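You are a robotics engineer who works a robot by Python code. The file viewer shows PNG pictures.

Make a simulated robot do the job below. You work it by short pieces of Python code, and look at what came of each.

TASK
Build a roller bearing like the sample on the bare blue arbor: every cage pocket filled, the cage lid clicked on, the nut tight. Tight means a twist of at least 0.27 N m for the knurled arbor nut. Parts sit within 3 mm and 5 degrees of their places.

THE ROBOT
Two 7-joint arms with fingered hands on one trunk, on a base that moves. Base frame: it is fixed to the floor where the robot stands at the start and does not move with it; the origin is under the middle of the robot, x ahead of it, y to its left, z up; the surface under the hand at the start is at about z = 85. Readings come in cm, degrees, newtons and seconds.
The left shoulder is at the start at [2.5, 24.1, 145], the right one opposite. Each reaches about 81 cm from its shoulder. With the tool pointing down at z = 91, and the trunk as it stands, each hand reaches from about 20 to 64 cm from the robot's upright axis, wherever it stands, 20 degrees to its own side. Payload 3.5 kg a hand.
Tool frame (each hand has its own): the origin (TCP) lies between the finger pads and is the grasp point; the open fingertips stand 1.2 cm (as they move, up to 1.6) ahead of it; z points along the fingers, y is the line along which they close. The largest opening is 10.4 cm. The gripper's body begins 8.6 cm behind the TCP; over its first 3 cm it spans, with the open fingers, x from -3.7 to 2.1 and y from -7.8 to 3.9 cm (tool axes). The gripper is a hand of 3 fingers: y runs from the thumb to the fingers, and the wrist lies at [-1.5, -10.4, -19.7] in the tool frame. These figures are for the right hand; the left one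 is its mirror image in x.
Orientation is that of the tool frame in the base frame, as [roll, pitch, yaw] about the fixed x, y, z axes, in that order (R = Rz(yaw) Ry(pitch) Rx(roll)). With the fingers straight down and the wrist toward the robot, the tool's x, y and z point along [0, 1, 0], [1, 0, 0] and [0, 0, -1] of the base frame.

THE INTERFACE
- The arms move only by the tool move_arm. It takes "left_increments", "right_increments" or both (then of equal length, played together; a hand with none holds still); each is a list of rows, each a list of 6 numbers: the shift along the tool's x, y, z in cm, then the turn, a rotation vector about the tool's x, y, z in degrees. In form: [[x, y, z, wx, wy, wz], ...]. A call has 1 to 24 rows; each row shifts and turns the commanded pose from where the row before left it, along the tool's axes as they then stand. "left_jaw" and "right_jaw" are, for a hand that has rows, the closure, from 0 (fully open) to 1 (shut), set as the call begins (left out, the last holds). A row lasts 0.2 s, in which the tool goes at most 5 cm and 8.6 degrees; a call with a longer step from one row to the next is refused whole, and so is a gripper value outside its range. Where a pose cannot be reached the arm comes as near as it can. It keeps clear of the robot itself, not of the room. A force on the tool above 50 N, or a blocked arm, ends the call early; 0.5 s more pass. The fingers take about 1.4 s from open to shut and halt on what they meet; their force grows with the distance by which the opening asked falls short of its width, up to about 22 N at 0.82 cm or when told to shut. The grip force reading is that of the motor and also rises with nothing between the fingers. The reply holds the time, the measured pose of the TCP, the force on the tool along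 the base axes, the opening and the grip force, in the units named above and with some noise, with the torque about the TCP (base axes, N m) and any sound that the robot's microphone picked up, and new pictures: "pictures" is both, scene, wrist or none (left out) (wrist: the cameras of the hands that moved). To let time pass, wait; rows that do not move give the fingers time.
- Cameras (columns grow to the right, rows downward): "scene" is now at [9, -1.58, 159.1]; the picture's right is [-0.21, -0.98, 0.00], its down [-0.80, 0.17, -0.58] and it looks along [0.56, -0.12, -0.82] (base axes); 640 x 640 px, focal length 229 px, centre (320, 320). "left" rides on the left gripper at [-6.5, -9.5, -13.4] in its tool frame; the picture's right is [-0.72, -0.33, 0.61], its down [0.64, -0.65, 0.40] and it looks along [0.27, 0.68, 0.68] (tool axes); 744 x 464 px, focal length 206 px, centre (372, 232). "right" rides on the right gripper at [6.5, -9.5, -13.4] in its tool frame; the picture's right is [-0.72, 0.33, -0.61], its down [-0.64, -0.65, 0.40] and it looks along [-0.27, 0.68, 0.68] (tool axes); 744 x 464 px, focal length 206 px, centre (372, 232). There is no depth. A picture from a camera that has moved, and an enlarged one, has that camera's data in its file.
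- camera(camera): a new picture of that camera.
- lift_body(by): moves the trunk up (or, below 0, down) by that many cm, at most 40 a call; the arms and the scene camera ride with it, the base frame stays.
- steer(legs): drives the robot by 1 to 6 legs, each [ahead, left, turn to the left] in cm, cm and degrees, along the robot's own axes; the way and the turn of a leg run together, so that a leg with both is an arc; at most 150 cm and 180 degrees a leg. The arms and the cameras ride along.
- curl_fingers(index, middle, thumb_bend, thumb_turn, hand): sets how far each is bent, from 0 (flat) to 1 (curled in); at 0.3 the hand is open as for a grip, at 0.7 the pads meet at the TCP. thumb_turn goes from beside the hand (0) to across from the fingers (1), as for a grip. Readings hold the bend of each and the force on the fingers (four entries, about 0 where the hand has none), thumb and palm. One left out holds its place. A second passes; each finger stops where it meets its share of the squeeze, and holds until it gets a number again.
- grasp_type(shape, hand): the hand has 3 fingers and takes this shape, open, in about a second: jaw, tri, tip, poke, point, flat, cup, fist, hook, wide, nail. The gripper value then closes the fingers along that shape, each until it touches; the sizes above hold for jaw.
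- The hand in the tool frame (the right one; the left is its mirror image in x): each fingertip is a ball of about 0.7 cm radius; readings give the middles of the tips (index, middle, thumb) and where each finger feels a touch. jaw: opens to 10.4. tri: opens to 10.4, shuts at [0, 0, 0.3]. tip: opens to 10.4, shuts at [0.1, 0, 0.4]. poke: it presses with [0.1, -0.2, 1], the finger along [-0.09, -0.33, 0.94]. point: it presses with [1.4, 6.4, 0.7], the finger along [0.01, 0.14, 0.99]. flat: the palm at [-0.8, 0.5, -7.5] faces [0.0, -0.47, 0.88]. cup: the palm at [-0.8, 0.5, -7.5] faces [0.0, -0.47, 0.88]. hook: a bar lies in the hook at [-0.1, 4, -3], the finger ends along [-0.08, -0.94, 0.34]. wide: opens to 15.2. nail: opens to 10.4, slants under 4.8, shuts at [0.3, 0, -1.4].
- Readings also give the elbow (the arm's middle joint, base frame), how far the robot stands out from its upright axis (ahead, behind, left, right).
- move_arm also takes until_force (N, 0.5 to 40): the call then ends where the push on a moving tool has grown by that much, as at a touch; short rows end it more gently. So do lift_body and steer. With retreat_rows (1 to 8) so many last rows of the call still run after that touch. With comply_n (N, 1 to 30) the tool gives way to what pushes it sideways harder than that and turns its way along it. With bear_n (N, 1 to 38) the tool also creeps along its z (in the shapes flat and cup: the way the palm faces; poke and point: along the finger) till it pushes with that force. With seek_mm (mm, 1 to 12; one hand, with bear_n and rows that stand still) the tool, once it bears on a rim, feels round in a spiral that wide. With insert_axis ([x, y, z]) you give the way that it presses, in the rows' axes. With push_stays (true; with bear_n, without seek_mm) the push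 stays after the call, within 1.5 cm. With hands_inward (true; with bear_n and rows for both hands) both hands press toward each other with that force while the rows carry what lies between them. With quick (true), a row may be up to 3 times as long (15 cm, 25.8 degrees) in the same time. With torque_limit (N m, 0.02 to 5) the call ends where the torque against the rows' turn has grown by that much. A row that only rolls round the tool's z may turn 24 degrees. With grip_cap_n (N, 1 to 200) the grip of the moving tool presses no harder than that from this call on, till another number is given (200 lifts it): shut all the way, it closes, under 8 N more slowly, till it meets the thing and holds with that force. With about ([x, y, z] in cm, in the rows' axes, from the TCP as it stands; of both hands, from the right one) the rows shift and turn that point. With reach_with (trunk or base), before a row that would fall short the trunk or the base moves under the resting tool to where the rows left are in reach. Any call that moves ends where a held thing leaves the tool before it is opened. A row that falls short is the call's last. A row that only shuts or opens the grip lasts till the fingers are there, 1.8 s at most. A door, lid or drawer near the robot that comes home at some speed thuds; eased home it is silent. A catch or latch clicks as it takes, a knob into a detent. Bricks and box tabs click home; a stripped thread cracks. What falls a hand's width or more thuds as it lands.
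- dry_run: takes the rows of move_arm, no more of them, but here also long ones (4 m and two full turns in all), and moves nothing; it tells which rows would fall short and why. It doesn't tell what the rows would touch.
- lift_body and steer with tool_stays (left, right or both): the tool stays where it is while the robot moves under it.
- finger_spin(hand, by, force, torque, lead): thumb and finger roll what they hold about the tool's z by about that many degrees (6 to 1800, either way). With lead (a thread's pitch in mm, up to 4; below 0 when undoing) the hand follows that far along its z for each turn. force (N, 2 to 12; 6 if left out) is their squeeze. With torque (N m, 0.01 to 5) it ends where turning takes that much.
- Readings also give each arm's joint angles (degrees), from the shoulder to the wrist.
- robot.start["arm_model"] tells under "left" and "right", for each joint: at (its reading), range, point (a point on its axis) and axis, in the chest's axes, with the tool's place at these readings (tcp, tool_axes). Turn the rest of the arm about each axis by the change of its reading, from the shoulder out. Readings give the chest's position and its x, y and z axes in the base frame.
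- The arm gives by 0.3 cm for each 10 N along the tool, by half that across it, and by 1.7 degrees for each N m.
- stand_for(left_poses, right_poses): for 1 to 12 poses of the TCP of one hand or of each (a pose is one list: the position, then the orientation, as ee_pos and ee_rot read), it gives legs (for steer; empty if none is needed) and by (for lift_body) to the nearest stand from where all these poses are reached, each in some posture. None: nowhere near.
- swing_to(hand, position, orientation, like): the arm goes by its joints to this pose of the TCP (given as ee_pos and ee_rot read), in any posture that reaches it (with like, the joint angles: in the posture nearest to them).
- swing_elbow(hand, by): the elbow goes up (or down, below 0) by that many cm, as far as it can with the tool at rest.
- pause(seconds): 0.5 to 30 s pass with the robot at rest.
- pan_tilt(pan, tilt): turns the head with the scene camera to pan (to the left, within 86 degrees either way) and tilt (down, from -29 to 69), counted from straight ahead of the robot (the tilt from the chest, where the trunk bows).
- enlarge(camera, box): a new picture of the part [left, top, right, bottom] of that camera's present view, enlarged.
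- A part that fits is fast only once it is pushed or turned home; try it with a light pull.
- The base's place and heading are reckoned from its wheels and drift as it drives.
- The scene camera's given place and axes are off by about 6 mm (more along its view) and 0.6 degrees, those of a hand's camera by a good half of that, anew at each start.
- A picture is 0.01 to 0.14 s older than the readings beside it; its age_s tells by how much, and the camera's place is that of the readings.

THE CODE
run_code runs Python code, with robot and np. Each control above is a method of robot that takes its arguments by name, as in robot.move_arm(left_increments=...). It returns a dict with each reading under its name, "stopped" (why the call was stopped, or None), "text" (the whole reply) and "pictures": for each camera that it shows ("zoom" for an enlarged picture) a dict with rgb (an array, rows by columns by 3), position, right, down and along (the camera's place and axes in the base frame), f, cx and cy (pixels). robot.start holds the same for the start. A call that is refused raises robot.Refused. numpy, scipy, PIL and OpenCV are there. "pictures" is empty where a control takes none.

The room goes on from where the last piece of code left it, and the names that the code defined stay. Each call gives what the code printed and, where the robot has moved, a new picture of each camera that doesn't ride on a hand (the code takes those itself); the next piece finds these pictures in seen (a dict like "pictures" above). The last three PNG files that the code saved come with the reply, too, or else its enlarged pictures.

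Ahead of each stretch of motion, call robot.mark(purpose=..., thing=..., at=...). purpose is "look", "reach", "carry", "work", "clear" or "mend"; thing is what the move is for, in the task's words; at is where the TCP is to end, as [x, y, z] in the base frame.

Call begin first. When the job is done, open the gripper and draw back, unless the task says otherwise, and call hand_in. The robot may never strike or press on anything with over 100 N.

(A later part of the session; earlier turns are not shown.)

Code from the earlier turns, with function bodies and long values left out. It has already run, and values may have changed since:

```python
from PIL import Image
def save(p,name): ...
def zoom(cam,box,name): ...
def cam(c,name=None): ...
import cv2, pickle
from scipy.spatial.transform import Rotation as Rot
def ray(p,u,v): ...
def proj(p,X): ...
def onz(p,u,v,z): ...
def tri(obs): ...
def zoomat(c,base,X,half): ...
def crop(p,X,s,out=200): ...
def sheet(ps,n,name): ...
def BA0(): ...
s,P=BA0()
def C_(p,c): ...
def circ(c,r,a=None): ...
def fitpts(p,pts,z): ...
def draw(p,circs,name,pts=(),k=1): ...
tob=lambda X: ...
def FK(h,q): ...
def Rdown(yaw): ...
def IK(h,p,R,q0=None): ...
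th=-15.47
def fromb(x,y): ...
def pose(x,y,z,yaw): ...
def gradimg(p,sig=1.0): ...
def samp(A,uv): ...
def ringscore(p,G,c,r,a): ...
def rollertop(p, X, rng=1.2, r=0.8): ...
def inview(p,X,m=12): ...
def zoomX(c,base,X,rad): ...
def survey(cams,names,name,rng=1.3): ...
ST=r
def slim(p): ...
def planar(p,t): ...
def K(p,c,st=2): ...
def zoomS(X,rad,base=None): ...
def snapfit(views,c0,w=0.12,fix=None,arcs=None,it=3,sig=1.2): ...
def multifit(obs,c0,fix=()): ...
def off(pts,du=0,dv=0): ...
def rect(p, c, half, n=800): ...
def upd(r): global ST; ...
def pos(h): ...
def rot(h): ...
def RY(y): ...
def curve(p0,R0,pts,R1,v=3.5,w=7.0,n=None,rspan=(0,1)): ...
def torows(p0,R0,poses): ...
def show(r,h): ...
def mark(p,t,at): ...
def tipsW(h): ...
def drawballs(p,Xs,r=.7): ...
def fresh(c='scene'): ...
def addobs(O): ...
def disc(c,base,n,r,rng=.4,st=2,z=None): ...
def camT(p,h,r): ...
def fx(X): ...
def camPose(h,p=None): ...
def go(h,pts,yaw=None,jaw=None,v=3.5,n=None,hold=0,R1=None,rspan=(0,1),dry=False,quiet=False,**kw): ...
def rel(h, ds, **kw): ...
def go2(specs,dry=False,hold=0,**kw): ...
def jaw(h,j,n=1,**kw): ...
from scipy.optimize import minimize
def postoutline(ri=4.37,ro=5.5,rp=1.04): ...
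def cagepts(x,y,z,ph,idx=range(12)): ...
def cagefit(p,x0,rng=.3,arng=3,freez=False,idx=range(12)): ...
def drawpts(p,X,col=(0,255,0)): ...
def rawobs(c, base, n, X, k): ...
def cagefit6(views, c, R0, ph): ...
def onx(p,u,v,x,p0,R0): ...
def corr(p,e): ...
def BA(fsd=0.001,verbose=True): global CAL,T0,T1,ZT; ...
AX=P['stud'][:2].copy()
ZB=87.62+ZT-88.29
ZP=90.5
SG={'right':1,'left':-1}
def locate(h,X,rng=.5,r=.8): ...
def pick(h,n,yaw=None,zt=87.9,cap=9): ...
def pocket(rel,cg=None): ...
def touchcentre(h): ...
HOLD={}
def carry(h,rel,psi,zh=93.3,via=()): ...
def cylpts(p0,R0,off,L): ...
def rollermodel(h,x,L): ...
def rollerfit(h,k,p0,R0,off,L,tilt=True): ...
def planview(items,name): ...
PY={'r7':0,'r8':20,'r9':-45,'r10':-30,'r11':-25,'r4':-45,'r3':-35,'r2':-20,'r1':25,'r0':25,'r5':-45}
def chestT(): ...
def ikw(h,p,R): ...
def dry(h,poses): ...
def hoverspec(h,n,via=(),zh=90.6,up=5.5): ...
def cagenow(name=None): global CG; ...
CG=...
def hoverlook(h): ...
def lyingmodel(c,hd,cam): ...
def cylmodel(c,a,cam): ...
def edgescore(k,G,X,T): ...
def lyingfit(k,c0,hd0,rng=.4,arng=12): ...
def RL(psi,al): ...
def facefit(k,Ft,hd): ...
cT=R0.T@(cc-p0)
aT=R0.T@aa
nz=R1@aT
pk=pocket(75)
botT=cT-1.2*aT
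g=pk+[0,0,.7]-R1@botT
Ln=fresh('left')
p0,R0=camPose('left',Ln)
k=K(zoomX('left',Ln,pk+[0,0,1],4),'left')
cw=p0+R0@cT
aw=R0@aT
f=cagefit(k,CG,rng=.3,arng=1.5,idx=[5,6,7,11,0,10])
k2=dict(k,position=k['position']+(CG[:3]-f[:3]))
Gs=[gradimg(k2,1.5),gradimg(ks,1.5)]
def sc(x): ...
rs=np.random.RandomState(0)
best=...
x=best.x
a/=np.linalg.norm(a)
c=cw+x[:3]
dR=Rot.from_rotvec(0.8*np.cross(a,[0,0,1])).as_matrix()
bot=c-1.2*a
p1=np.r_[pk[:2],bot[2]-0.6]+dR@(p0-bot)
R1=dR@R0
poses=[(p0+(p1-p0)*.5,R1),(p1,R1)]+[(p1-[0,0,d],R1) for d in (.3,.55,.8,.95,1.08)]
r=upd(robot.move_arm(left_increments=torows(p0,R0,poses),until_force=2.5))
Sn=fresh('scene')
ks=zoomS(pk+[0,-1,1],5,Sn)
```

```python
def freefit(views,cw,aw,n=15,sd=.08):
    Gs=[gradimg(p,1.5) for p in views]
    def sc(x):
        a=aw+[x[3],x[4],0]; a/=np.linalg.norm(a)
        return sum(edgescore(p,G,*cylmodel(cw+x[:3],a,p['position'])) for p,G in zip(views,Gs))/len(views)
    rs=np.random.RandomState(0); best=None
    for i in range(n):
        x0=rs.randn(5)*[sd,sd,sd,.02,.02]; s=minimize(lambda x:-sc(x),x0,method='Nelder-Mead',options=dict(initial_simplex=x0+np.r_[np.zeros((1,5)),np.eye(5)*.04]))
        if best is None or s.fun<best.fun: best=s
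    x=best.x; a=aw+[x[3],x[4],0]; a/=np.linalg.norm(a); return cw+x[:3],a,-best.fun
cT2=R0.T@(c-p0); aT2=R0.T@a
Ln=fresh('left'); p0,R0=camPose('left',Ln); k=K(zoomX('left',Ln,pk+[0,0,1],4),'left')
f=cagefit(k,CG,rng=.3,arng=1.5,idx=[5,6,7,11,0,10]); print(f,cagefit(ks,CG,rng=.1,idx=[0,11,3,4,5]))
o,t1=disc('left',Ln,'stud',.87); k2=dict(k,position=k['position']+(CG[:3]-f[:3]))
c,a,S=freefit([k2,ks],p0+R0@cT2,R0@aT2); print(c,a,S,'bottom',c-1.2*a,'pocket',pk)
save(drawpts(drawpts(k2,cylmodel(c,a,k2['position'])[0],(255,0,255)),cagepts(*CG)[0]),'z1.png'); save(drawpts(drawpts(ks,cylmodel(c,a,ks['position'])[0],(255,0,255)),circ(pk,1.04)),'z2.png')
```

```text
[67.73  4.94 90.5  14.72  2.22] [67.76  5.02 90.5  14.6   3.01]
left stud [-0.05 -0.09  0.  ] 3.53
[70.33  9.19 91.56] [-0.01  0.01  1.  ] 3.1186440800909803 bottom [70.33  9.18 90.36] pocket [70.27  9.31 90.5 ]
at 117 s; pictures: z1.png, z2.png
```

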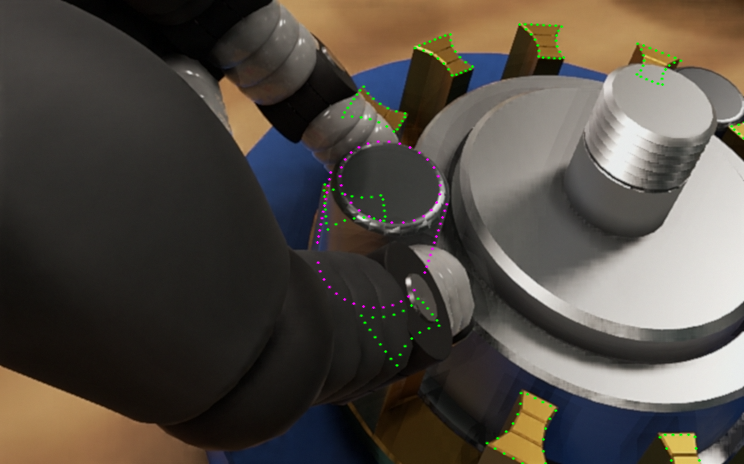

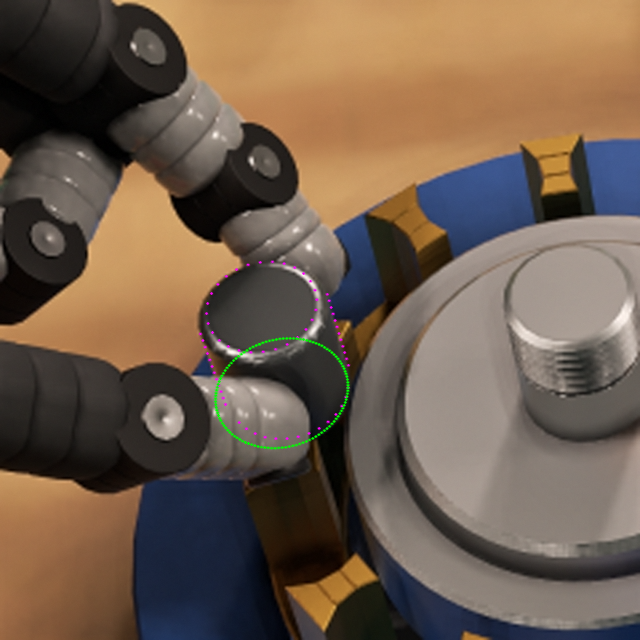

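```python
r=rel('left',[[-.07,.11,0],[0,0,-.15],[0,0,-.15],[0,0,-.15],[0,0,-.1]],until_force=3)
Sn=fresh('scene'); ks=zoomS(pk+[0,-1,1],5,Sn); Ln=fresh('left'); p0,R0=camPose('left',Ln); k=K(zoomX('left',Ln,pk+[0,0,1],4),'left')
f=cagefit(k,CG,rng=.3,arng=1.5,idx=[5,6,7,11,0,10]); k2=dict(k,position=k['position']+(CG[:3]-f[:3]))
c,a,S=freefit([k2,ks],c+[-.06,.1,-.5],a); print(c,a,S,'bottom',c-1.2*a,'pocket',pk)
save(drawpts(drawpts(ks,cylmodel(c,a,ks['position'])[0],(255,0,255)),circ(pk,1.04)),'z2.png')
```

```text
t 118.0 stopped None left [70.41, 9.54, 91.65] [178.2, 48.1, 58.8] F [0.2, -0.8, 0.2] T [0.02, 0.0, 0.01] w 1.35 2.6 tips [[0.01, 1.49, 0.45], [0.77, -0.3, -5.32], [0.09, -1.57, 0.32]] ff [3.6, 0.1, 0.0, 0.1, 3.2, 0.0] q [18.1, 16.8, -18.9, 103.7, 55.7, -61.2, 21.7]
   > left_touch: [[0.04, 0.99, 0.36], -, [0.15, -1.14, 0.38]]
   > left joints allow a turn about the tool's z of: [120.0, -170.0]
   cam-pose [70.4   9.47 91.66]
[70.34  9.35 91.02] [-0.03  0.02  1.  ] 3.1991920600720958 bottom [70.37  9.33 89.82] pocket [70.27  9.31 90.5 ]
at 118 s; pictures: scene, z2.png
```

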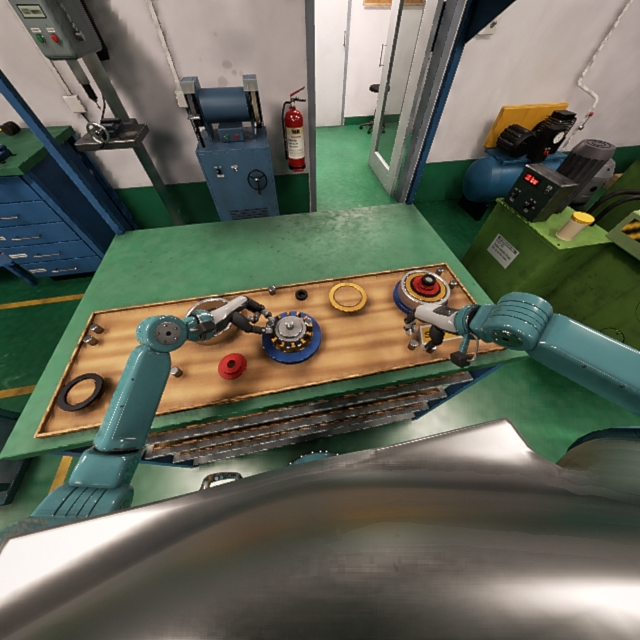

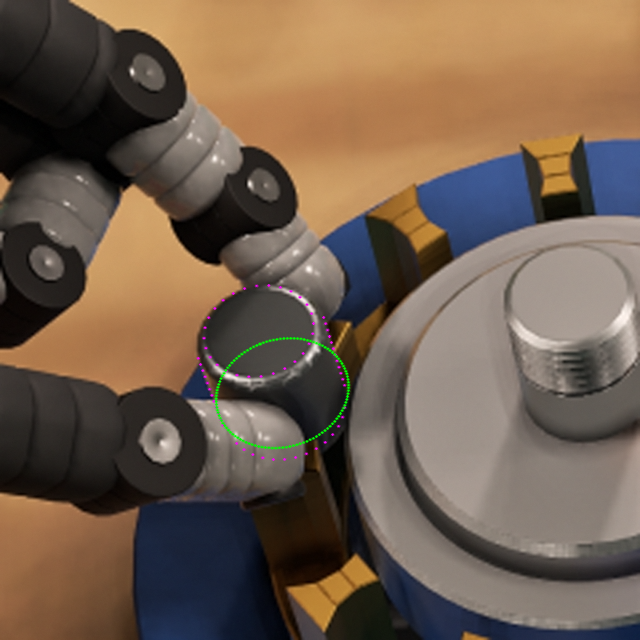

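```python
mark('clear','roller',p0)
r=jaw('left',0.68)
Sn=fresh('scene'); ks=zoomS(pk+[0,-1,1],5,Sn); Y,S=rollertop(ks,[pk[0],pk[1],ZB+3.0],.4); print(Y-pk,S); _=draw(ks,[[*Y,.8]],'z1.png')
mark('reach','roller',[*P['r7'][:2],87.8])
r=upd(robot.grasp_type(shape='tip',hand='right')); show(r,'right')
```

```text
t 119.4 stopped None left [70.39, 9.54, 91.66] [178.2, 48.1, 58.8] F [-0.4, -0.7, -0.7] T [-0.01, -0.02, -0.02] w 3.41 0.1 tips [[-0.13, 2.34, 0.37], [0.93, -0.35, -4.79], [-0.05, -2.54, 0.32]] ff [0.0, 0.0, 0.0, 0.0, 0.0, 0.0] q [18.0, 16.8, -18.9, 103.7, 55.6, -61.2, 21.8]
   > left joints allow a turn about the tool's z of: [120.0, -170.0]
[ 0.05 -0.15 -0.08] 1.6643972
t 120.3 stopped None right [51.02, -21.57, 90.73] [-180.0, 0.2, 90.5] F [0.3, -0.2, 0.3] T [0.01, -0.02, 0.03] w 9.68 0.1 tips [[0.11, 5.73, 0.31], [-0.92, -0.33, -4.37], [0.05, -5.9, 0.23]] ff [0.1, 0.0, 0.0, 0.1, 0.1, 0.0] q [-16.4, 62.9, 0.1, 135.7, 39.1, -59.0, 28.1]
at 120 s; pictures: scene, z1.png
```

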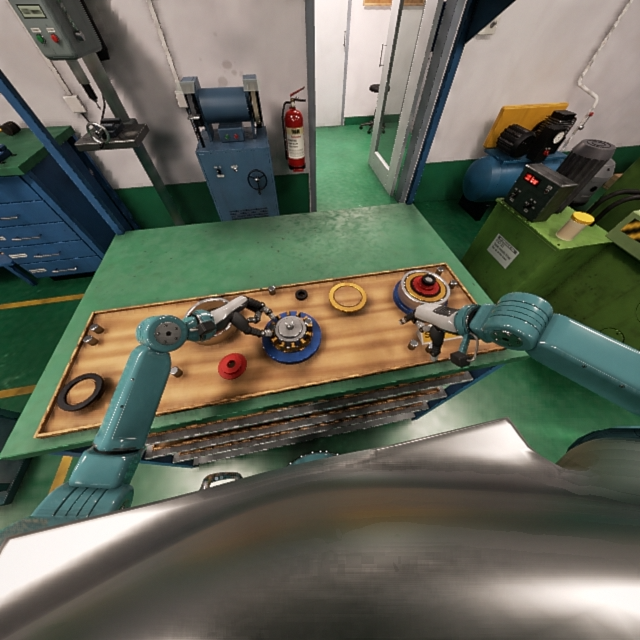

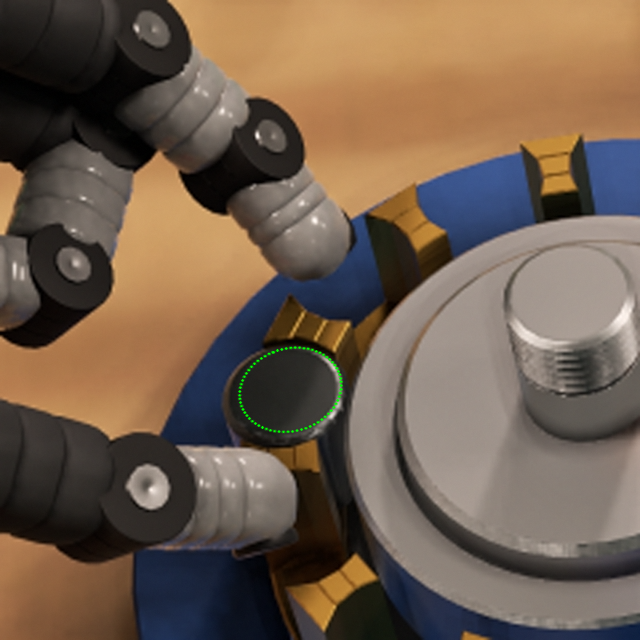

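```python
JO={'right':0.67,'left':0.67}; PPN=np.array([0,-0.05,0]); ZG=87.72
def pick(h,n,zt=ZG,cap=5,pre=None):
    b=robot.camera(camera=h)['pictures'][h]; p0,R0=camPose(h,b)
    Y,S,t=locate(h,P[n]); print('seen',n,Y-P[n],round(S,2))
    if S<2 or np.linalg.norm(Y-P[n])>0.45: print('using map'); Y=P[n]
    X=0.85*Y+0.15*P[n]; R1=RY(PY[n]); g=np.array([X[0],X[1],zt])-R1@PPN
    mark('reach','roller',g)
    r=go(h,[g+[0,0,1.2],g],R1=R1,v=1.6,quiet=True,jaw=pre,n=6 if pre else None)
    r=jaw(h,1.0,n=2,grip_cap_n=cap)
    z=(camPose(h)[0][2]+pos(h)[2])/2; HOLD[h]=dict(L=z-(ZT-2.4)); print('L',HOLD[h]['L'])
    return t
def touchcentre(h):
    T=np.array(ST[h+'_fingertips'])[[0,2],:2].mean(0); return T+[0,0.03]
def hoverspec(h,n,via=(),zh=90.6,up=5.5,rspan=(0.1,0.92)):
    p0,R0=camPose(h); R1=RY(PY[n]); g=np.array([*P[n][:2],zh])-R1@PPN
    return dict(pts=[p0+[0,0,up],*via,g+[0,0,6],g],R1=R1,jaw=JO[h],rspan=rspan)
def carryspec(h,rel,psi,via=(),up=7,over=3.5):
    p0,R0=camPose(h); off=np.r_[touchcentre(h),0]; HOLD[h].update(off=off,rel=rel)
    R1=RY(psi+th); pk=pocket(rel); g=np.array([pk[0],pk[1],ZP+HOLD[h]['L']+0.45])-R1@off
    mark('carry','roller',[g[0],g[1],91.8])
    return dict(pts=[p0+[0,0,up],*via,g+[0,0,over],g],R1=R1,rspan=(0.08,0.92))
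t=pick('right','r7',pre=0.67)
b=fresh('right'); save(K(zoomX('right',b,P['r7']-[0,0,1],3),'right'),'z1.png')
```

```text
seen r7 [-0.09 -0.17  0.  ] 3.74
   cam-pose [ 50.91 -21.6   87.72] err [-0.05  0.19 -0.  ] rot err [-0.29 -0.02 -0.11]
t 123.9 stopped None right [50.99, -21.78, 87.69] [179.9, 0.3, 90.0] F [-0.4, 0.0, 0.5] T [0.02, 0.02, 0.02] w 1.42 4.9 tips [[-0.03, 1.41, 0.39], [-0.94, -0.36, -5.15], [0.04, -1.72, 0.27]] ff [4.2, 0.0, 0.0, 0.0, 4.4, 0.0] q [-16.0, 59.5, -4.0, 131.8, 34.9, -56.0, 26.4]
   > right_touch: [[-0.02, 0.88, 0.39], -, [-0.05, -1.07, 0.33]]
   > right joints allow a turn about the tool's z of: [100.0, -220.0]
L 2.019377283065225
at 124 s; pictures: scene, z1.png
```

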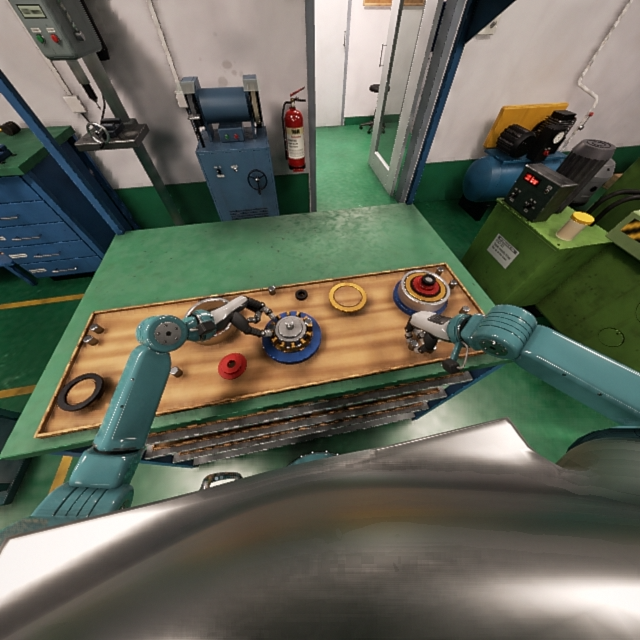

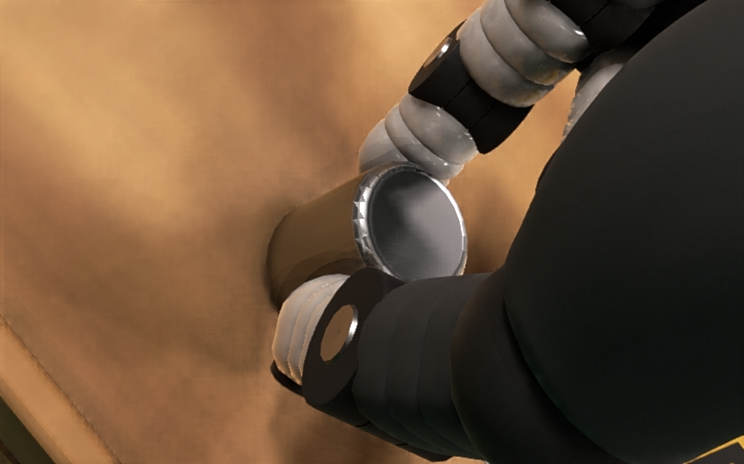

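```python
sp={'right':carryspec('right',165,70),'left':hoverspec('left','r3',up=5)}
go2(sp,dry=True)
r=go2(sp,hold=1)
if r['stopped'] is None:
    im,dv,dm,f,S=hoverlook('right'); save(im,'z1.png')
    Sn=fresh('scene'); ks=zoomS(pocket(165)+[0,0,1],5,Sn); save(ks,'z2.png')
```

```text
14 every row is in reach
left fingertips at the last pose, as now bent (base frame): [[72.9, 32.2, 90.2], [71.2, 34.6, 95.4], [69.1, 35.0, 90.3]]
right fingertips at the last pose, as now bent (base frame): [[64.5, 8.7, 92.7], [64.2, 6.6, 98.4], [62.7, 6.1, 92.8]]
t 127.2 stopped None right [63.77, 7.6, 93.12] [179.8, -0.3, 144.6] F [0.8, 0.0, -0.6] T [0.03, 0.01, 0.02] w 1.6 4.9 tips [[0.1, 1.36, 0.39], [-0.77, -0.25, -5.57], [0.01, -1.6, 0.3]] ff [4.6, 0.0, 0.0, 0.0, 4.7, 0.0] q [42.8, 19.5, -51.1, 111.2, 49.4, -78.6, -6.0]
   > right_touch: [[0.01, 0.92, 0.35], -, [-0.17, -0.99, 0.27]]
   > left joints allow a turn about the tool's z of: [210.0, -90.0]
   > right joints allow a turn about the tool's z of: [80.0, -180.0]
   cam-pose [63.65  7.55 92.98] err [ 0.08 -0.09  0.01] rot err [ 0.34  0.13 -0.03]
t 127.2 stopped None left [71.1, 33.58, 90.58] [-179.9, 0.0, 54.8] F [-1.5, -0.2, 0.5] T [0.0, -0.02, -0.01] w 3.5 0.1 tips [[-0.13, 2.34, 0.37], [0.93, -0.35, -4.79], [-0.05, -2.49, 0.37]] ff [0.1, 0.0, 0.0, 0.0, 0.0, 0.0] q [3.1, 48.4, -8.9, 128.1, 40.4, -70.8, 14.8]
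   > right_touch: [[0.01, 0.92, 0.35], -, [-0.17, -0.99, 0.27]]
   > left joints allow a turn about the tool's z of: [210.0, -90.0]
   > right joints allow a turn about the tool's z of: [80.0, -180.0]
   cam-pose [70.94 33.76 90.58] err [ 0.03  0.13 -0.02] rot err [ 0.21 -0.06 -0.06]
posts [] cage [67.76  5.04 90.5  14.56  0.  ] roller [-0.15 -0.06  0.01 -0.03] 4.37 touch [ 0.06 -0.09] | by sight [-0.24  0.11 -0.46] by map [-0.06  0.02 -0.46]
at 127 s; pictures: scene, z1.png, z2.png
```

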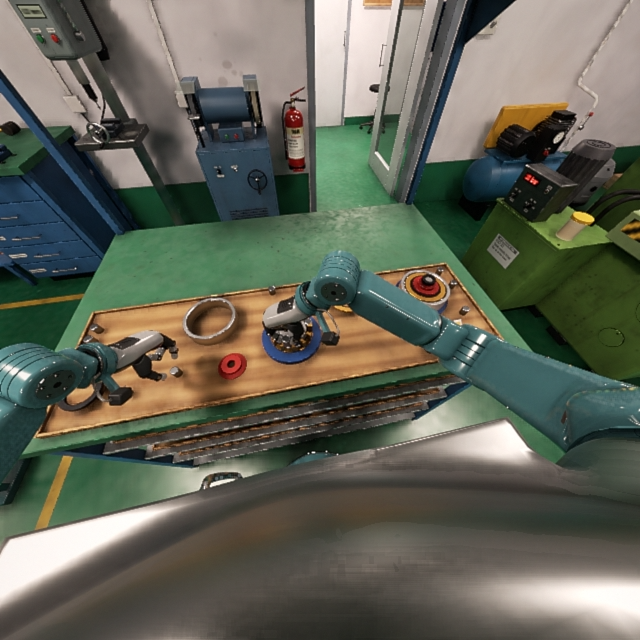

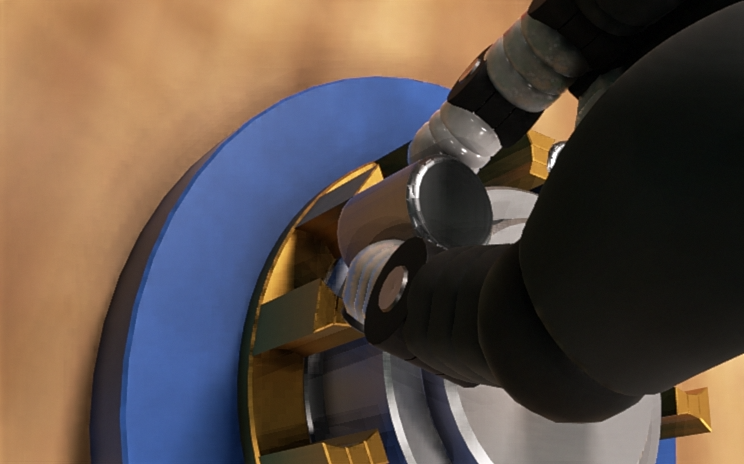

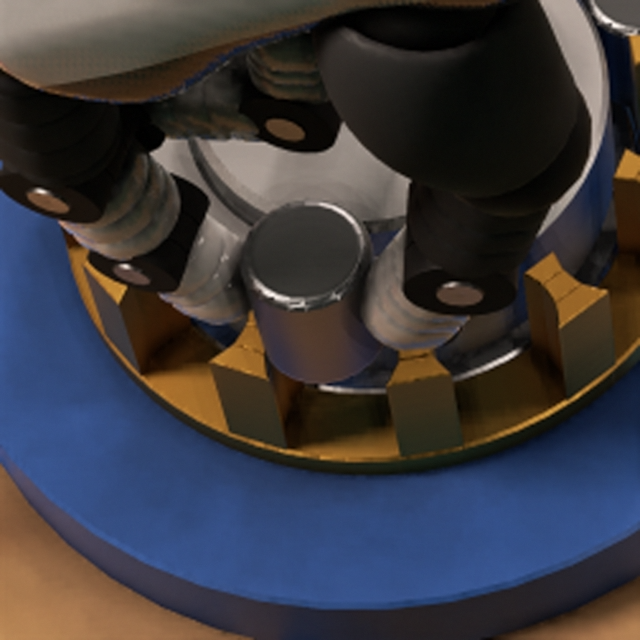

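```python
CAPS=[((0,-1.6,.3),.82),((0,-2.7,-1.8),1.15),((0,-3.6,-4.3),1.35),((-.3,-3.4,-6.8),2.2),None,((0,1.45,.38),.8),((.2,2,-1.3),1.0),((.4,3.2,-3.3),1.05),((.6,3,-7.5),1.15),None,((-.9,-.3,-5.3),.8),((-.9,1,-3.2),1.),((-1,3.3,-3.8),1.1),None,((-.5,.8,-9.5),2.9),((-1,-5,-13),3.2),((-1.5,-10.4,-19.7),4.6)]
def spheres(h,p0,R0,withcam):
    C=[];Rr=[]
    caps=CAPS+([None,((6.5,-9.8,-13.8),2.0),((5,-10,-17),1.2),((1,-9,-17),1.5)] if withcam else [])
    for A,B in zip(caps[:-1],caps[1:]):
        if A is None or B is None: continue
        for t in np.linspace(0,1,7): C.append(p0+R0@((np.array(A[0])*(1-t)+np.array(B[0])*t)*[SG[h],1,1])); Rr.append(A[1]*(1-t)+B[1]*t)
    if withcam:
        w=p0+R0@[-1.5*SG[h],-10.4,-19.7]; e=np.array(ST[h+'_elbow'])
        for t in np.linspace(0,1,10): C.append(w*(1-t)+e*t); Rr.append(4.8)
    return np.array(C),np.array(Rr)
def visible(k,X,sph,cyls=()):
    d=k['position']-X; Ln_=np.linalg.norm(d,axis=1); d=d/Ln_[:,None]; C,Rr=sph
    w=C[None]-X[:,None]; t=(w*d[:,None]).sum(-1); dist=np.linalg.norm(w-t[...,None]*d[:,None],axis=-1)
    ok=~((t>0)&(t<Ln_[:,None]-2)&(dist<Rr[None])).any(1)
    for c,r,z0,z1 in cyls:
        for z in np.linspace(z0,z1,12):
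            s=(z-X[:,2])/d[:,2]; ok&=~((s>0.15)&(np.linalg.norm(X[:,:2]+s[:,None]*d[:,:2]-c[:2],axis=1)<r))
    uv=proj(k,X); H,W=k['rgb'].shape[:2]
    return ok&(uv[:,0]>6)&(uv[:,0]<W-6)&(uv[:,1]>6)&(uv[:,1]<H-6)
def circT(c,r,n):
    a=np.linspace(0,2*np.pi,n,endpoint=False); return circ(c,r,a),np.stack([-np.sin(a),np.cos(a),0*a],1)
def statics():
    X,N=cagepts(*CG); parts=[(X,np.c_[-N[:,1],N[:,0],N[:,2]]),circT([*AX,ZB],7.78,160),circT([*AX,93.8],.87,40),circT([*AX,91.23],2.82,80),circT([*AX,90.53],3.8,80)]
    return np.concatenate([p[0] for p in parts]),np.concatenate([p[1] for p in parts])
def register(k,sph,extra=()):
    X,T=statics(); cy=[(AX,1.0,91.3,93.8),(AX,3.0,ZB,91.2),(AX,3.9,ZB,90.5),(AX,5.4,ZB,89.8)]+list(extra)
    ok=visible(k,X,sph,cy); X,T=X[ok],T[ok]; G=gradimg(k,2.0); g=np.arange(-.3,.31,.04)
    b=max((edgescore(k,G,X+[a,c,0],T),a,c) for a in g for c in g); G=gradimg(k,1.3); x0=np.array(b[1:])
    s=minimize(lambda x:-edgescore(k,G,X+[x[0],x[1],0],T),x0,method='Nelder-Mead',options=dict(initial_simplex=x0+np.r_[np.zeros((1,2)),np.eye(2)*.03],xatol=2e-3))
    return np.r_[s.x,0],-s.fun,X
def uprightmodel(c,a,cam):
    d=cam-c; u=d-(d@a)*a; u/=np.linalg.norm(u); w=np.cross(a,u); X=[];T=[]
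    def ring(z,r,ts):
        for t in ts: X.append(c+z*a+r*(np.cos(t)*u+np.sin(t)*w)); T.append(-np.sin(t)*u+np.cos(t)*w)
    for s in (1,-1):
        for t in np.linspace(-1,1,12): X.append(c+a*t+s*w); T.append(a)
    ring(1.2,.84,np.linspace(0,2*np.pi,28,endpoint=False)); ring(-1.07,.985,np.linspace(-1.5,1.5,18)); ring(1.07,.985,np.pi+np.linspace(-1.5,1.5,16))
    return np.array(X),np.array(T)
def hoverlook(h,name='z1.png'):
    H=HOLD[h]; b=robot.camera(camera=h)['pictures'][h]; p0,R0=camPose(h,b); pk=pocket(H['rel']); tc=touchcentre(h)
    cw=p0+R0@[tc[0],tc[1],H['L']-1.2]; aw=-R0[:,2]
    k=K(zoomX(h,b,pk+[0,0,.5],4.5),h); ks=zoomS(pk+[0,0,1],5,fresh('scene'))
    sh,S1_,Xs=register(k,spheres(h,p0,R0,False),[(cw,1.05,cw[2]-1.2,cw[2]+1.2)])
    k2=dict(k,position=k['position']-sh); p1=p0-sh; cw=cw-sh
    views=[(k2,spheres(h,p1,R0,False)),(ks,spheres(h,p1,R0,True))]; Gs=[gradimg(p,1.5) for p,_ in views]
    oks=[visible(p,uprightmodel(cw,aw,p['position'])[0],sp,[(AX,1.0,91.3,93.8)]) for p,sp in views]
    def sc(x):
        a=aw+[x[3],x[4],0]; a/=np.linalg.norm(a); tot=0
        for (p,_),G,ok in zip(views,Gs,oks):
            if ok.sum()>8:
                X,T=uprightmodel(cw+x[:3],a,p['position']); tot+=edgescore(p,G,X[ok],T[ok])*ok.sum()/50
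        return tot-0.5*(x[2]/.15)**2*.5-0.5*((x[3]**2+x[4]**2)/.06**2)*.3-0.1*(x[0]**2+x[1]**2)/.2**2
    rs=np.random.RandomState(0); best=None
    for i in range(12):
        x0=rs.randn(5)*[.1,.1,.02,.01,.01]; s=minimize(lambda x:-sc(x),x0,method='Nelder-Mead',options=dict(initial_simplex=x0+np.r_[np.zeros((1,5)),np.diag([.04,.04,.04,.02,.02])],xatol=3e-3,fatol=1e-3))
        if best is None or s.fun<best.fun: best=s
    x=best.x; a=aw+[x[3],x[4],0]; a/=np.linalg.norm(a); c=cw+x[:3]; bot=c-1.2*a; d=pk-bot
    print('reg',sh,round(S1_,2),len(Xs),'| fit',x,round(-best.fun,2),[int(o.sum()) for o in oks],'axis',a,'| to pocket',d)
    ims=[drawpts(p,uprightmodel(c,a,p['position'])[0][ok],(255,0,255)) for (p,_),ok in zip(views,oks)]
    ims[0]=drawpts(ims[0],Xs); ims[1]=drawpts(ims[1],circ(pk,1.04)[::3])
    A=np.concatenate([ims[0]['rgb'],cv2.resize(ims[1]['rgb'],(464,464),interpolation=cv2.INTER_AREA)],1); Image.fromarray(A).save(name)
    return d,a
d,a=hoverlook('right')
```

```text
reg [-0.04 -0.18  0.  ] 4.36 114 | fit [ 0.08 -0.11  0.08  0.04 -0.01] 9.31 [55, 71] axis [ 0.05 -0.02  1.  ] | to pocket [-0.12 -0.06 -0.54]
at 127 s; pictures: z1.png
```

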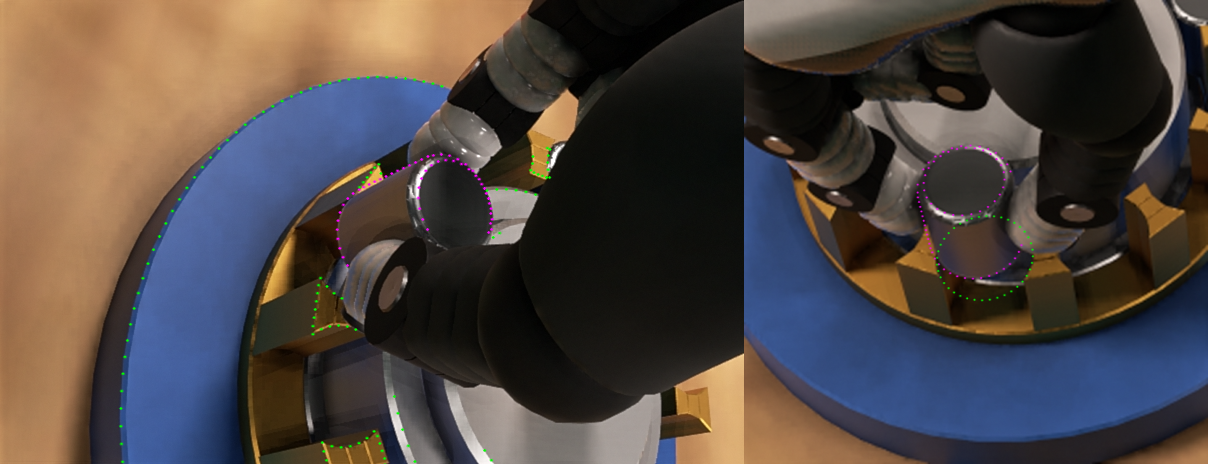

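```python
def insert(h,d,a,zend=91.85,ktilt=0.6):
    p0,R0=camPose(h); zc=(p0[2]+pos(h)[2])/2; dz=zc-zend
    bot=p0+R0@[*touchcentre(h),HOLD[h]['L']]
    dR=Rot.from_rotvec(ktilt*np.cross(a,[0,0,1])).as_matrix(); R1=dR@R0
    p1=bot+[d[0],d[1],0]+dR@(p0-bot); p1[2]=p0[2]
    zs=[0.15,0.35]+list(np.linspace(0.35,dz,5)[1:])
    poses=[(p1-[0,0,z],R1) for z in zs]
    r=upd(robot.move_arm(**{h+'_increments':torows(p0,R0,poses)},until_force=3)); z=(camPose(h)[0][2]+pos(h)[2])/2
    print('insert: z',round(z,2),'F',r[h+'_ft_force'],'stopped',(r['stopped'] or '')[:40],'ff',r[h+'_finger forces'])
    return z<zend+0.22
def release(h,name='z2.png'):
    mark('clear','roller',pos(h)); r=upd(robot.move_arm(**{h+'_increments':[[0.]*6],h+'_jaw':JO[h]})); print('open',r[h+'_gripper_width'],r[h+'_finger forces'],[l for l in r['text'].split('\n') if 'sound' in l or 'hear' in l])
    pk=pocket(HOLD[h]['rel']); b=robot.camera(camera=h)['pictures'][h]; k=K(zoomX(h,b,pk,4),h); Y,S=rollertop(k,[pk[0],pk[1],ZB+3.0],.4); print('seat',Y-pk,round(S,2)); draw(k,[[*Y,.8]],name)
    return np.linalg.norm((Y-pk)[:2])<0.3 and S>1.3
if insert('right',d,a): print(release('right'))
```

```text
insert: z 92.23 F [0.7, 1.4, -0.9] stopped stopped in row 6 (right hand): the force ff [5.2, 0.0, 0.1, 0.0, 4.7, 0.0]
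at 129 s; pictures: scene
```

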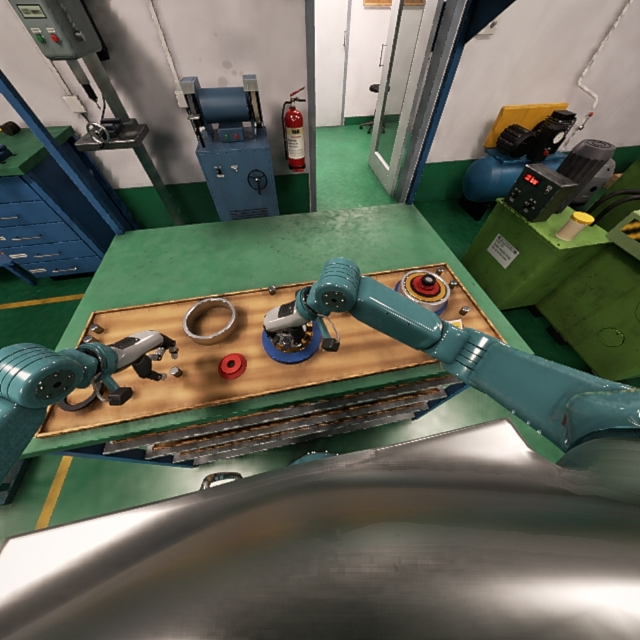

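```python
d,a=hoverlook('right')
```

```text
reg [-0.01 -0.15  0.  ] 4.36 93 | fit [ 0.13 -0.05  0.06  0.03  0.02] 9.29 [58, 70] axis [0.01 0.03 1.  ] | to pocket [-0.04  0.05  0.22]
at 129 s; pictures: z1.png
```

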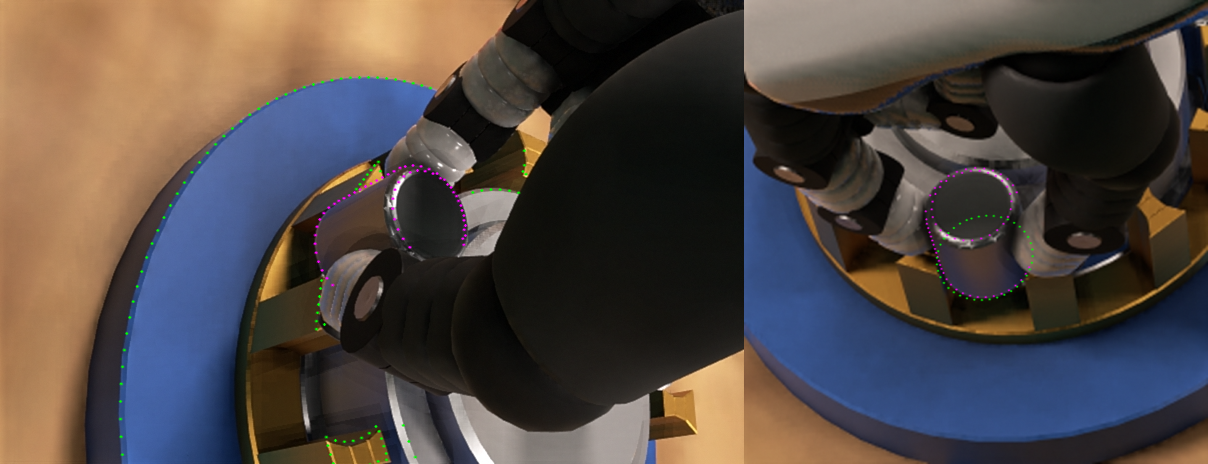

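```python
def pushon(h,d=(0,0),zend=91.85,uf=5):
    z=(camPose(h)[0][2]+pos(h)[2])/2; dz=z-zend
    p0,R0=camPose(h); poses=[(p0+[d[0],d[1],-dz*i/3],R0) for i in (1,2,3)]
    r=upd(robot.move_arm(**{h+'_increments':torows(p0,R0,poses)},until_force=uf)); z=(camPose(h)[0][2]+pos(h)[2])/2
    print('push: z',round(z,2),'F',r[h+'_ft_force'],'stopped',(r['stopped'] or '')[:40],'ff',r[h+'_finger forces']); return z<zend+0.2
if pushon('right',d[:2]*0.7):
    d,a=hoverlook('right')
    if d[2]>0.4: print(release('right'))
```

```text
push: z 91.87 F [-1.1, 0.4, 0.4] stopped  ff [4.7, 0.0, 0.1, 0.1, 4.3, 0.0]
reg [ 0.04 -0.11  0.  ] 3.98 87 | fit [ 0.07 -0.05  0.05  0.05  0.02] 8.66 [58, 70] axis [0.02 0.02 1.  ] | to pocket [-0.01  0.03  0.57]
open 3.37 [0.1, 0.1, 0.0, 0.1, 0.0, 0.0] []
seat [ 0.08 -0.14 -0.08] 1.77
True
at 131 s; pictures: scene, z1.png, z2.png
```

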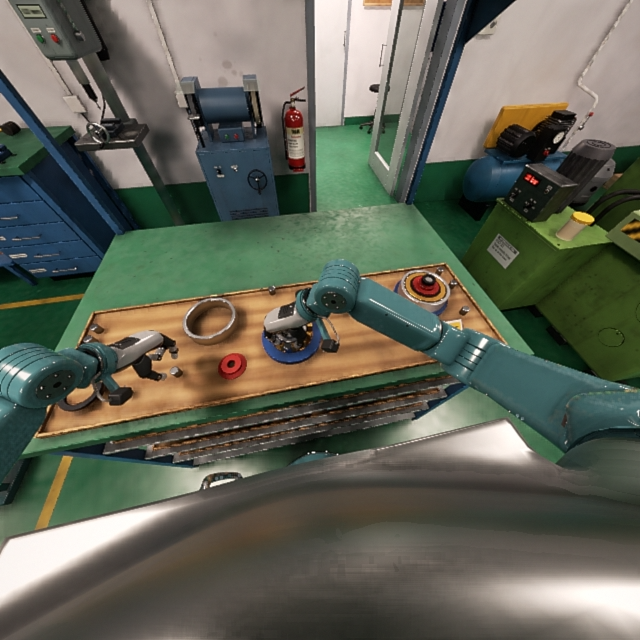

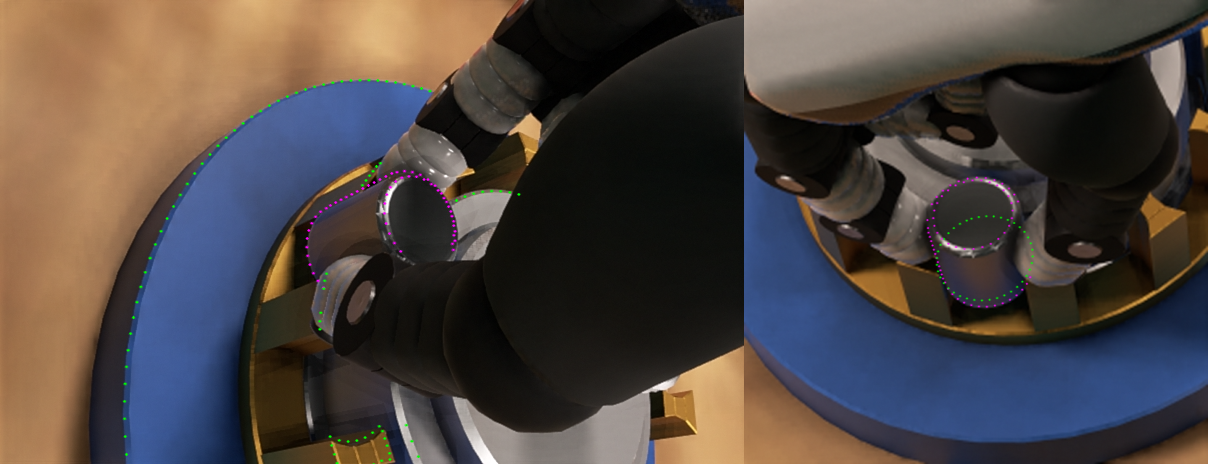

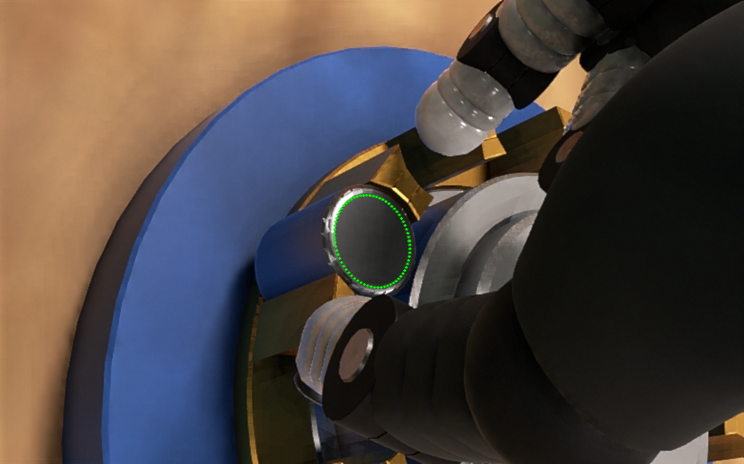

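```python
def cageupdate():
    global CG
    ks=zoomS([*AX,89.5],7.5,fresh('scene')); sp=[spheres(h,*camPose(h),True) for h in ('left','right')]; sp=(np.concatenate([s[0] for s in sp]),np.concatenate([s[1] for s in sp])+.2)
    idx=[i for i in range(12) if visible(ks,cagepts(*CG,[i])[0],sp).mean()>0.85]
    if len(idx)>=3:
        f=cagefit(ks,CG,rng=.1,arng=1.5,idx=idx); print('cage',f,idx)
        if f[4]>3.3: CG=f[:4].copy()
def cycle(h,n,rel,psi,nxt,hv={},cv={},pk={}):
    o='left' if h=='right' else 'right'
    t=pick(h,n,**pk); ff=np.array(ST[h+'_finger forces'])
    if ff[0]<2 or ff[4]<2 or abs(ST[h+'_fingertips'][0][1]-ST[h+'_fingertips'][2][1]-3.05)>0.35: print('GRIP?'); return False
    sp={h:carryspec(h,rel,psi,**cv)}
    if nxt: sp[o]=hoverspec(o,nxt,**hv) if isinstance(nxt,str) else nxt
    a={}; r=go2(sp,hold=1)
    if r['stopped']: return False
    cageupdate(); d,a=hoverlook(h)
    if np.linalg.norm(d[:2])>0.45: print('FAR'); return False
    ok=insert(h,d,a)
    if not ok:
        d,a=hoverlook(h)
        if np.linalg.norm(d[:2])<0.25: ok=pushon(h,d[:2]*0.8)
    if not ok: return False
    return release(h)
import inspect
def insert(h,d,a,zend=91.85,ktilt=0.6):
    p0,R0=camPose(h); zc=(p0[2]+pos(h)[2])/2; dz=zc-zend
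    bot=p0+R0@[*touchcentre(h),HOLD[h]['L']]
    dR=Rot.from_rotvec(ktilt*np.cross(a,[0,0,1])).as_matrix(); R1=dR@R0
    p1=bot+[d[0],d[1],0]+dR@(p0-bot); p1[2]=p0[2]
    zs=[0.12,0.3]+list(np.linspace(0.3,dz,5)[1:])
    r=upd(robot.move_arm(**{h+'_increments':torows(p0,R0,[(p1-[0,0,z],R1) for z in zs])},until_force=5)); z=(camPose(h)[0][2]+pos(h)[2])/2
    print('insert: z',round(z,2),'F',r[h+'_ft_force'],'stopped',(r['stopped'] or '')[:40],'ff',r[h+'_finger forces'])
    return z<zend+0.18
_show=show
def show(r,h):
    print('t',r['time_s'],h,r[h+'_ee_pos'],r[h+'_ee_rot'],'F',r[h+'_ft_force'],'w',r[h+'_gripper_width'],'tips',r[h+'_fingertips'],'ff',r[h+'_finger forces'],'touch',r.get(h+'_touch'),'q',r[h+'_joint angles'])
    known=('time_s','left_','right_','trunk travel','robot x','stands out','chest ','head pan','left joints','right joints')
    for l in r['text'].split('\n'):
        if not l.startswith(known): print('   >',l)
print(dry('right',[(camPose('right')[0]+[0,0,5.5],camPose('right')[1]),([*P['r8'][:2],96.6],RY(45)),([*P['r8'][:2],87.7],RY(45))]))
print(cycle('left','r3',-165,-70,'r8'))
```

```text
every row is in reach
right fingertips at the last pose, as now bent (base frame): [[49.9, -23.5, 87.2], [48.5, -26.0, 92.5], [46.3, -26.9, 87.3]]
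seen r3 [-0.08  0.01  0.  ] 3.25
   cam-pose [70.92 33.59 87.76] err [ 0.08 -0.05  0.04] rot err [ 0.1   0.09 -0.05]
t 134.4 left [70.96, 33.59, 87.81] [-179.9, -0.1, 54.9] F [0.6, 0.2, -0.1] w 1.65 tips [[-0.17, 1.55, 0.33], [0.77, -0.41, -5.38], [0.03, -1.49, 0.29]] ff [4.3, 0.0, 0.1, 0.1, 4.3, 0.0] touch [[-0.08, 1.14, 0.32], None, [0.08, -0.86, 0.34]] q [1.2, 46.6, -10.8, 124.9, 37.5, -66.7, 13.2]
L 2.0859133967306747
t 138.2 left [62.83, 5.22, 93.13] [179.7, 0.1, 4.6] F [-1.0, -0.2, -0.5] w 1.58 tips [[-0.17, 1.55, 0.33], [0.74, -0.39, -5.71], [-0.09, -1.48, 0.27]] ff [4.1, 0.1, 0.0, 0.0, 4.1, 0.1] touch [[-0.15, 1.06, 0.43], None, [-0.1, -0.92, 0.28]] q [40.0, 15.2, -48.0, 110.5, 46.0, -82.1, -8.3]
   cam-pose [62.86  5.37 93.02] err [-0.02  0.23 -0.01] rot err [-0.22  0.01  0.1 ]
t 138.2 right [48.16, -25.2, 90.3] [179.6, -0.1, 135.3] F [-0.5, 1.1, 0.4] w 3.41 tips [[0.0, 2.4, 0.44], [-0.86, -0.28, -4.74], [-0.09, -2.51, 0.31]] ff [0.0, 0.0, 0.0, 0.0, 0.0, 0.0] touch None q [-25.2, 75.3, 10.7, 116.7, 97.4, -49.9, -50.1]
   cam-pose [ 48.14 -25.11  90.43] err [-0.04  0.02 -0.17] rot err [ 0.19 -0.26  0.2 ]
reg [0.05 0.1  0.  ] 4.42 103 | fit [-0.06  0.02  0.08 -0.   -0.01] 9.83 [67, 69] axis [-0.   -0.01  1.  ] | to pocket [ 0.18 -0.15 -0.51]
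insert: z 91.94 F [-0.6, -0.6, -1.5] stopped  ff [3.8, 0.0, 0.0, 0.0, 3.8, 0.1]
open 3.41 [0.0, 0.0, 0.0, 0.1, 0.0, 0.0] []
seat [ 0.11 -0.12 -0.08] 3.74
True
at 141 s; pictures: scene, z1.png, z2.png
```

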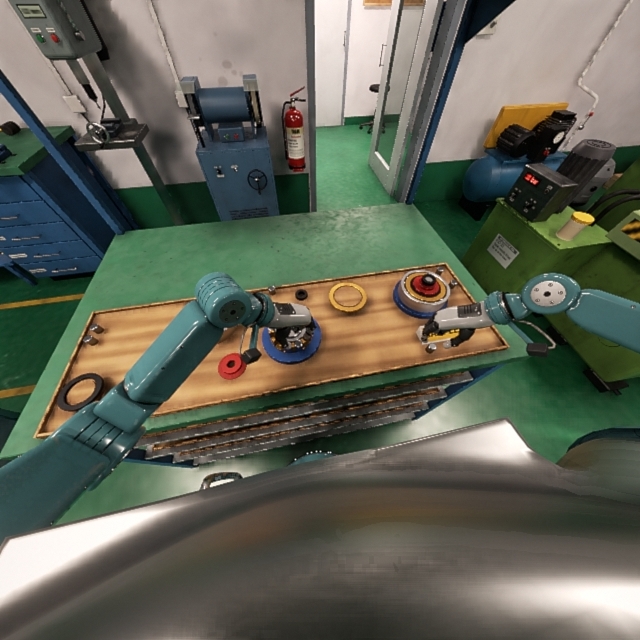

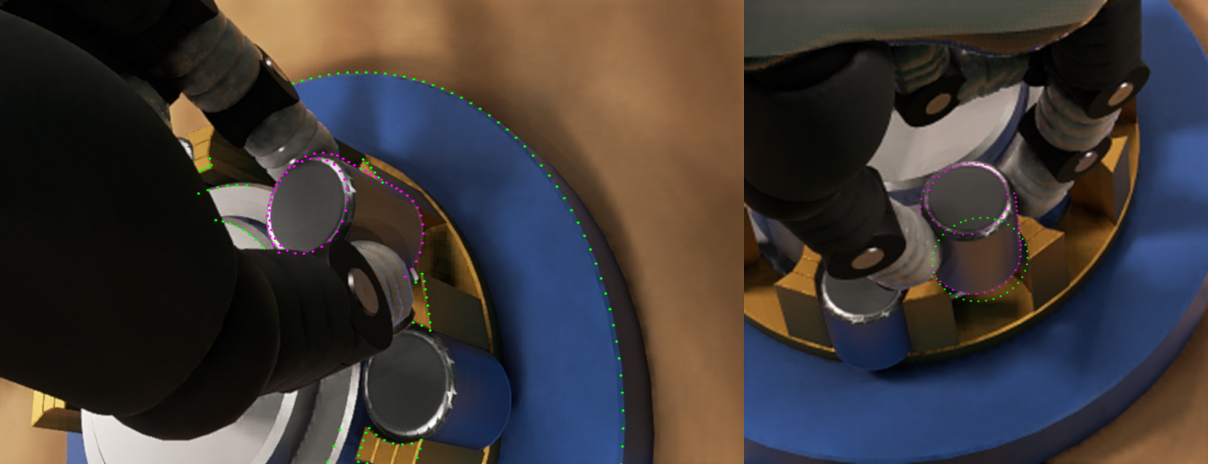

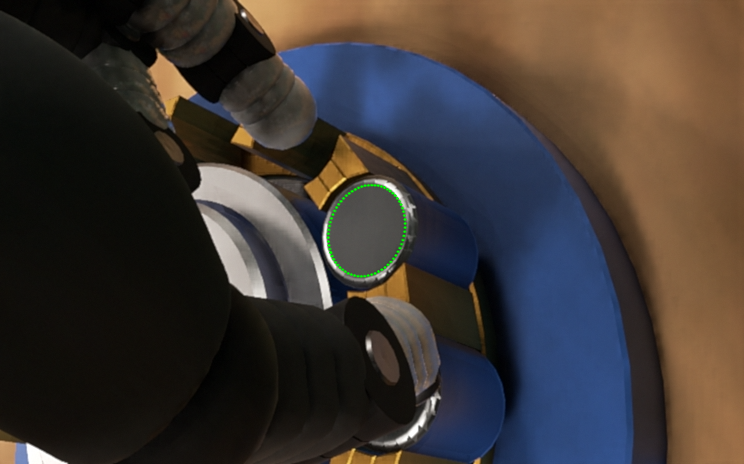

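```python
print(cycle('right','r8',-15,50,'r2',cv=dict(up=8,over=4.5)))
```

```text
seen r8 [ 0.14 -0.09  0.  ] 3.15
   cam-pose [ 48.34 -25.3   87.7 ] err [ 0.04 -0.1  -0.02] rot err [-0.15  0.08  0.16]
t 144.1 right [48.34, -25.1, 87.73] [-179.9, 0.0, 135.3] F [0.3, 0.1, 0.2] w 1.36 tips [[0.04, 1.17, 0.41], [-0.79, -0.26, -5.24], [-0.04, -1.82, 0.28]] ff [5.6, 0.0, 0.0, 0.1, 5.4, 0.0] touch [[0.04, 0.82, 0.43], None, [-0.02, -1.24, 0.29]] q [-17.7, 75.3, -0.8, 113.8, 96.2, -46.6, -51.7]
L 2.0274950025015386
t 147.9 right [72.53, 2.68, 92.91] [179.9, -0.1, 124.6] F [-0.1, 0.4, -0.3] w 1.2 tips [[0.04, 1.17, 0.41], [-0.81, -0.34, -5.71], [-0.04, -1.82, 0.28]] ff [5.1, 0.0, 0.1, 0.0, 5.1, 0.0] touch [[0.01, 0.7, 0.36], None, [0.03, -1.23, 0.29]] q [48.5, 17.4, -48.6, 96.6, 42.9, -74.4, 3.1]
   cam-pose [72.36  2.5  92.88] err [ 0.09 -0.19 -0.1 ] rot err [0.14 0.06 0.05]
t 147.9 left [71.1, 44.38, 90.32] [-180.0, 0.3, 69.8] F [-0.3, -0.3, -0.7] w 3.45 tips [[-0.03, 2.5, 0.41], [0.89, -0.39, -4.76], [0.02, -2.48, 0.36]] ff [0.1, 0.1, 0.1, 0.0, 0.0, 0.1] touch None q [-17.7, 50.1, 15.3, 127.0, 43.8, -65.7, 15.7]
   cam-pose [70.98 44.55 90.32] err [-0.04  0.   -0.28] rot err [-0.09  0.19 -0.22]
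cage [67.77  5.04 90.5  14.62  5.86] [0, 1, 2, 3, 4, 5, 6, 7, 8, 9, 11]
reg [-0.17 -0.12  0.  ] 5.23 243 | fit [-0.07 -0.02 -0.01  0.01 -0.01] 9.94 [53, 61] axis [ 0.01 -0.01  1.  ] | to pocket [-0.17  0.09 -0.34]
insert: z 91.88 F [0.0, 0.3, -0.6] stopped  ff [4.9, 0.1, 0.0, 0.0, 5.2, 0.1]
open 3.53 [0.0, 0.0, 0.0, 0.0, 0.0, 0.1] []
seat [ 0.01 -0.21 -0.08] 3.54
True
at 151 s; pictures: scene, z1.png, z2.png
```

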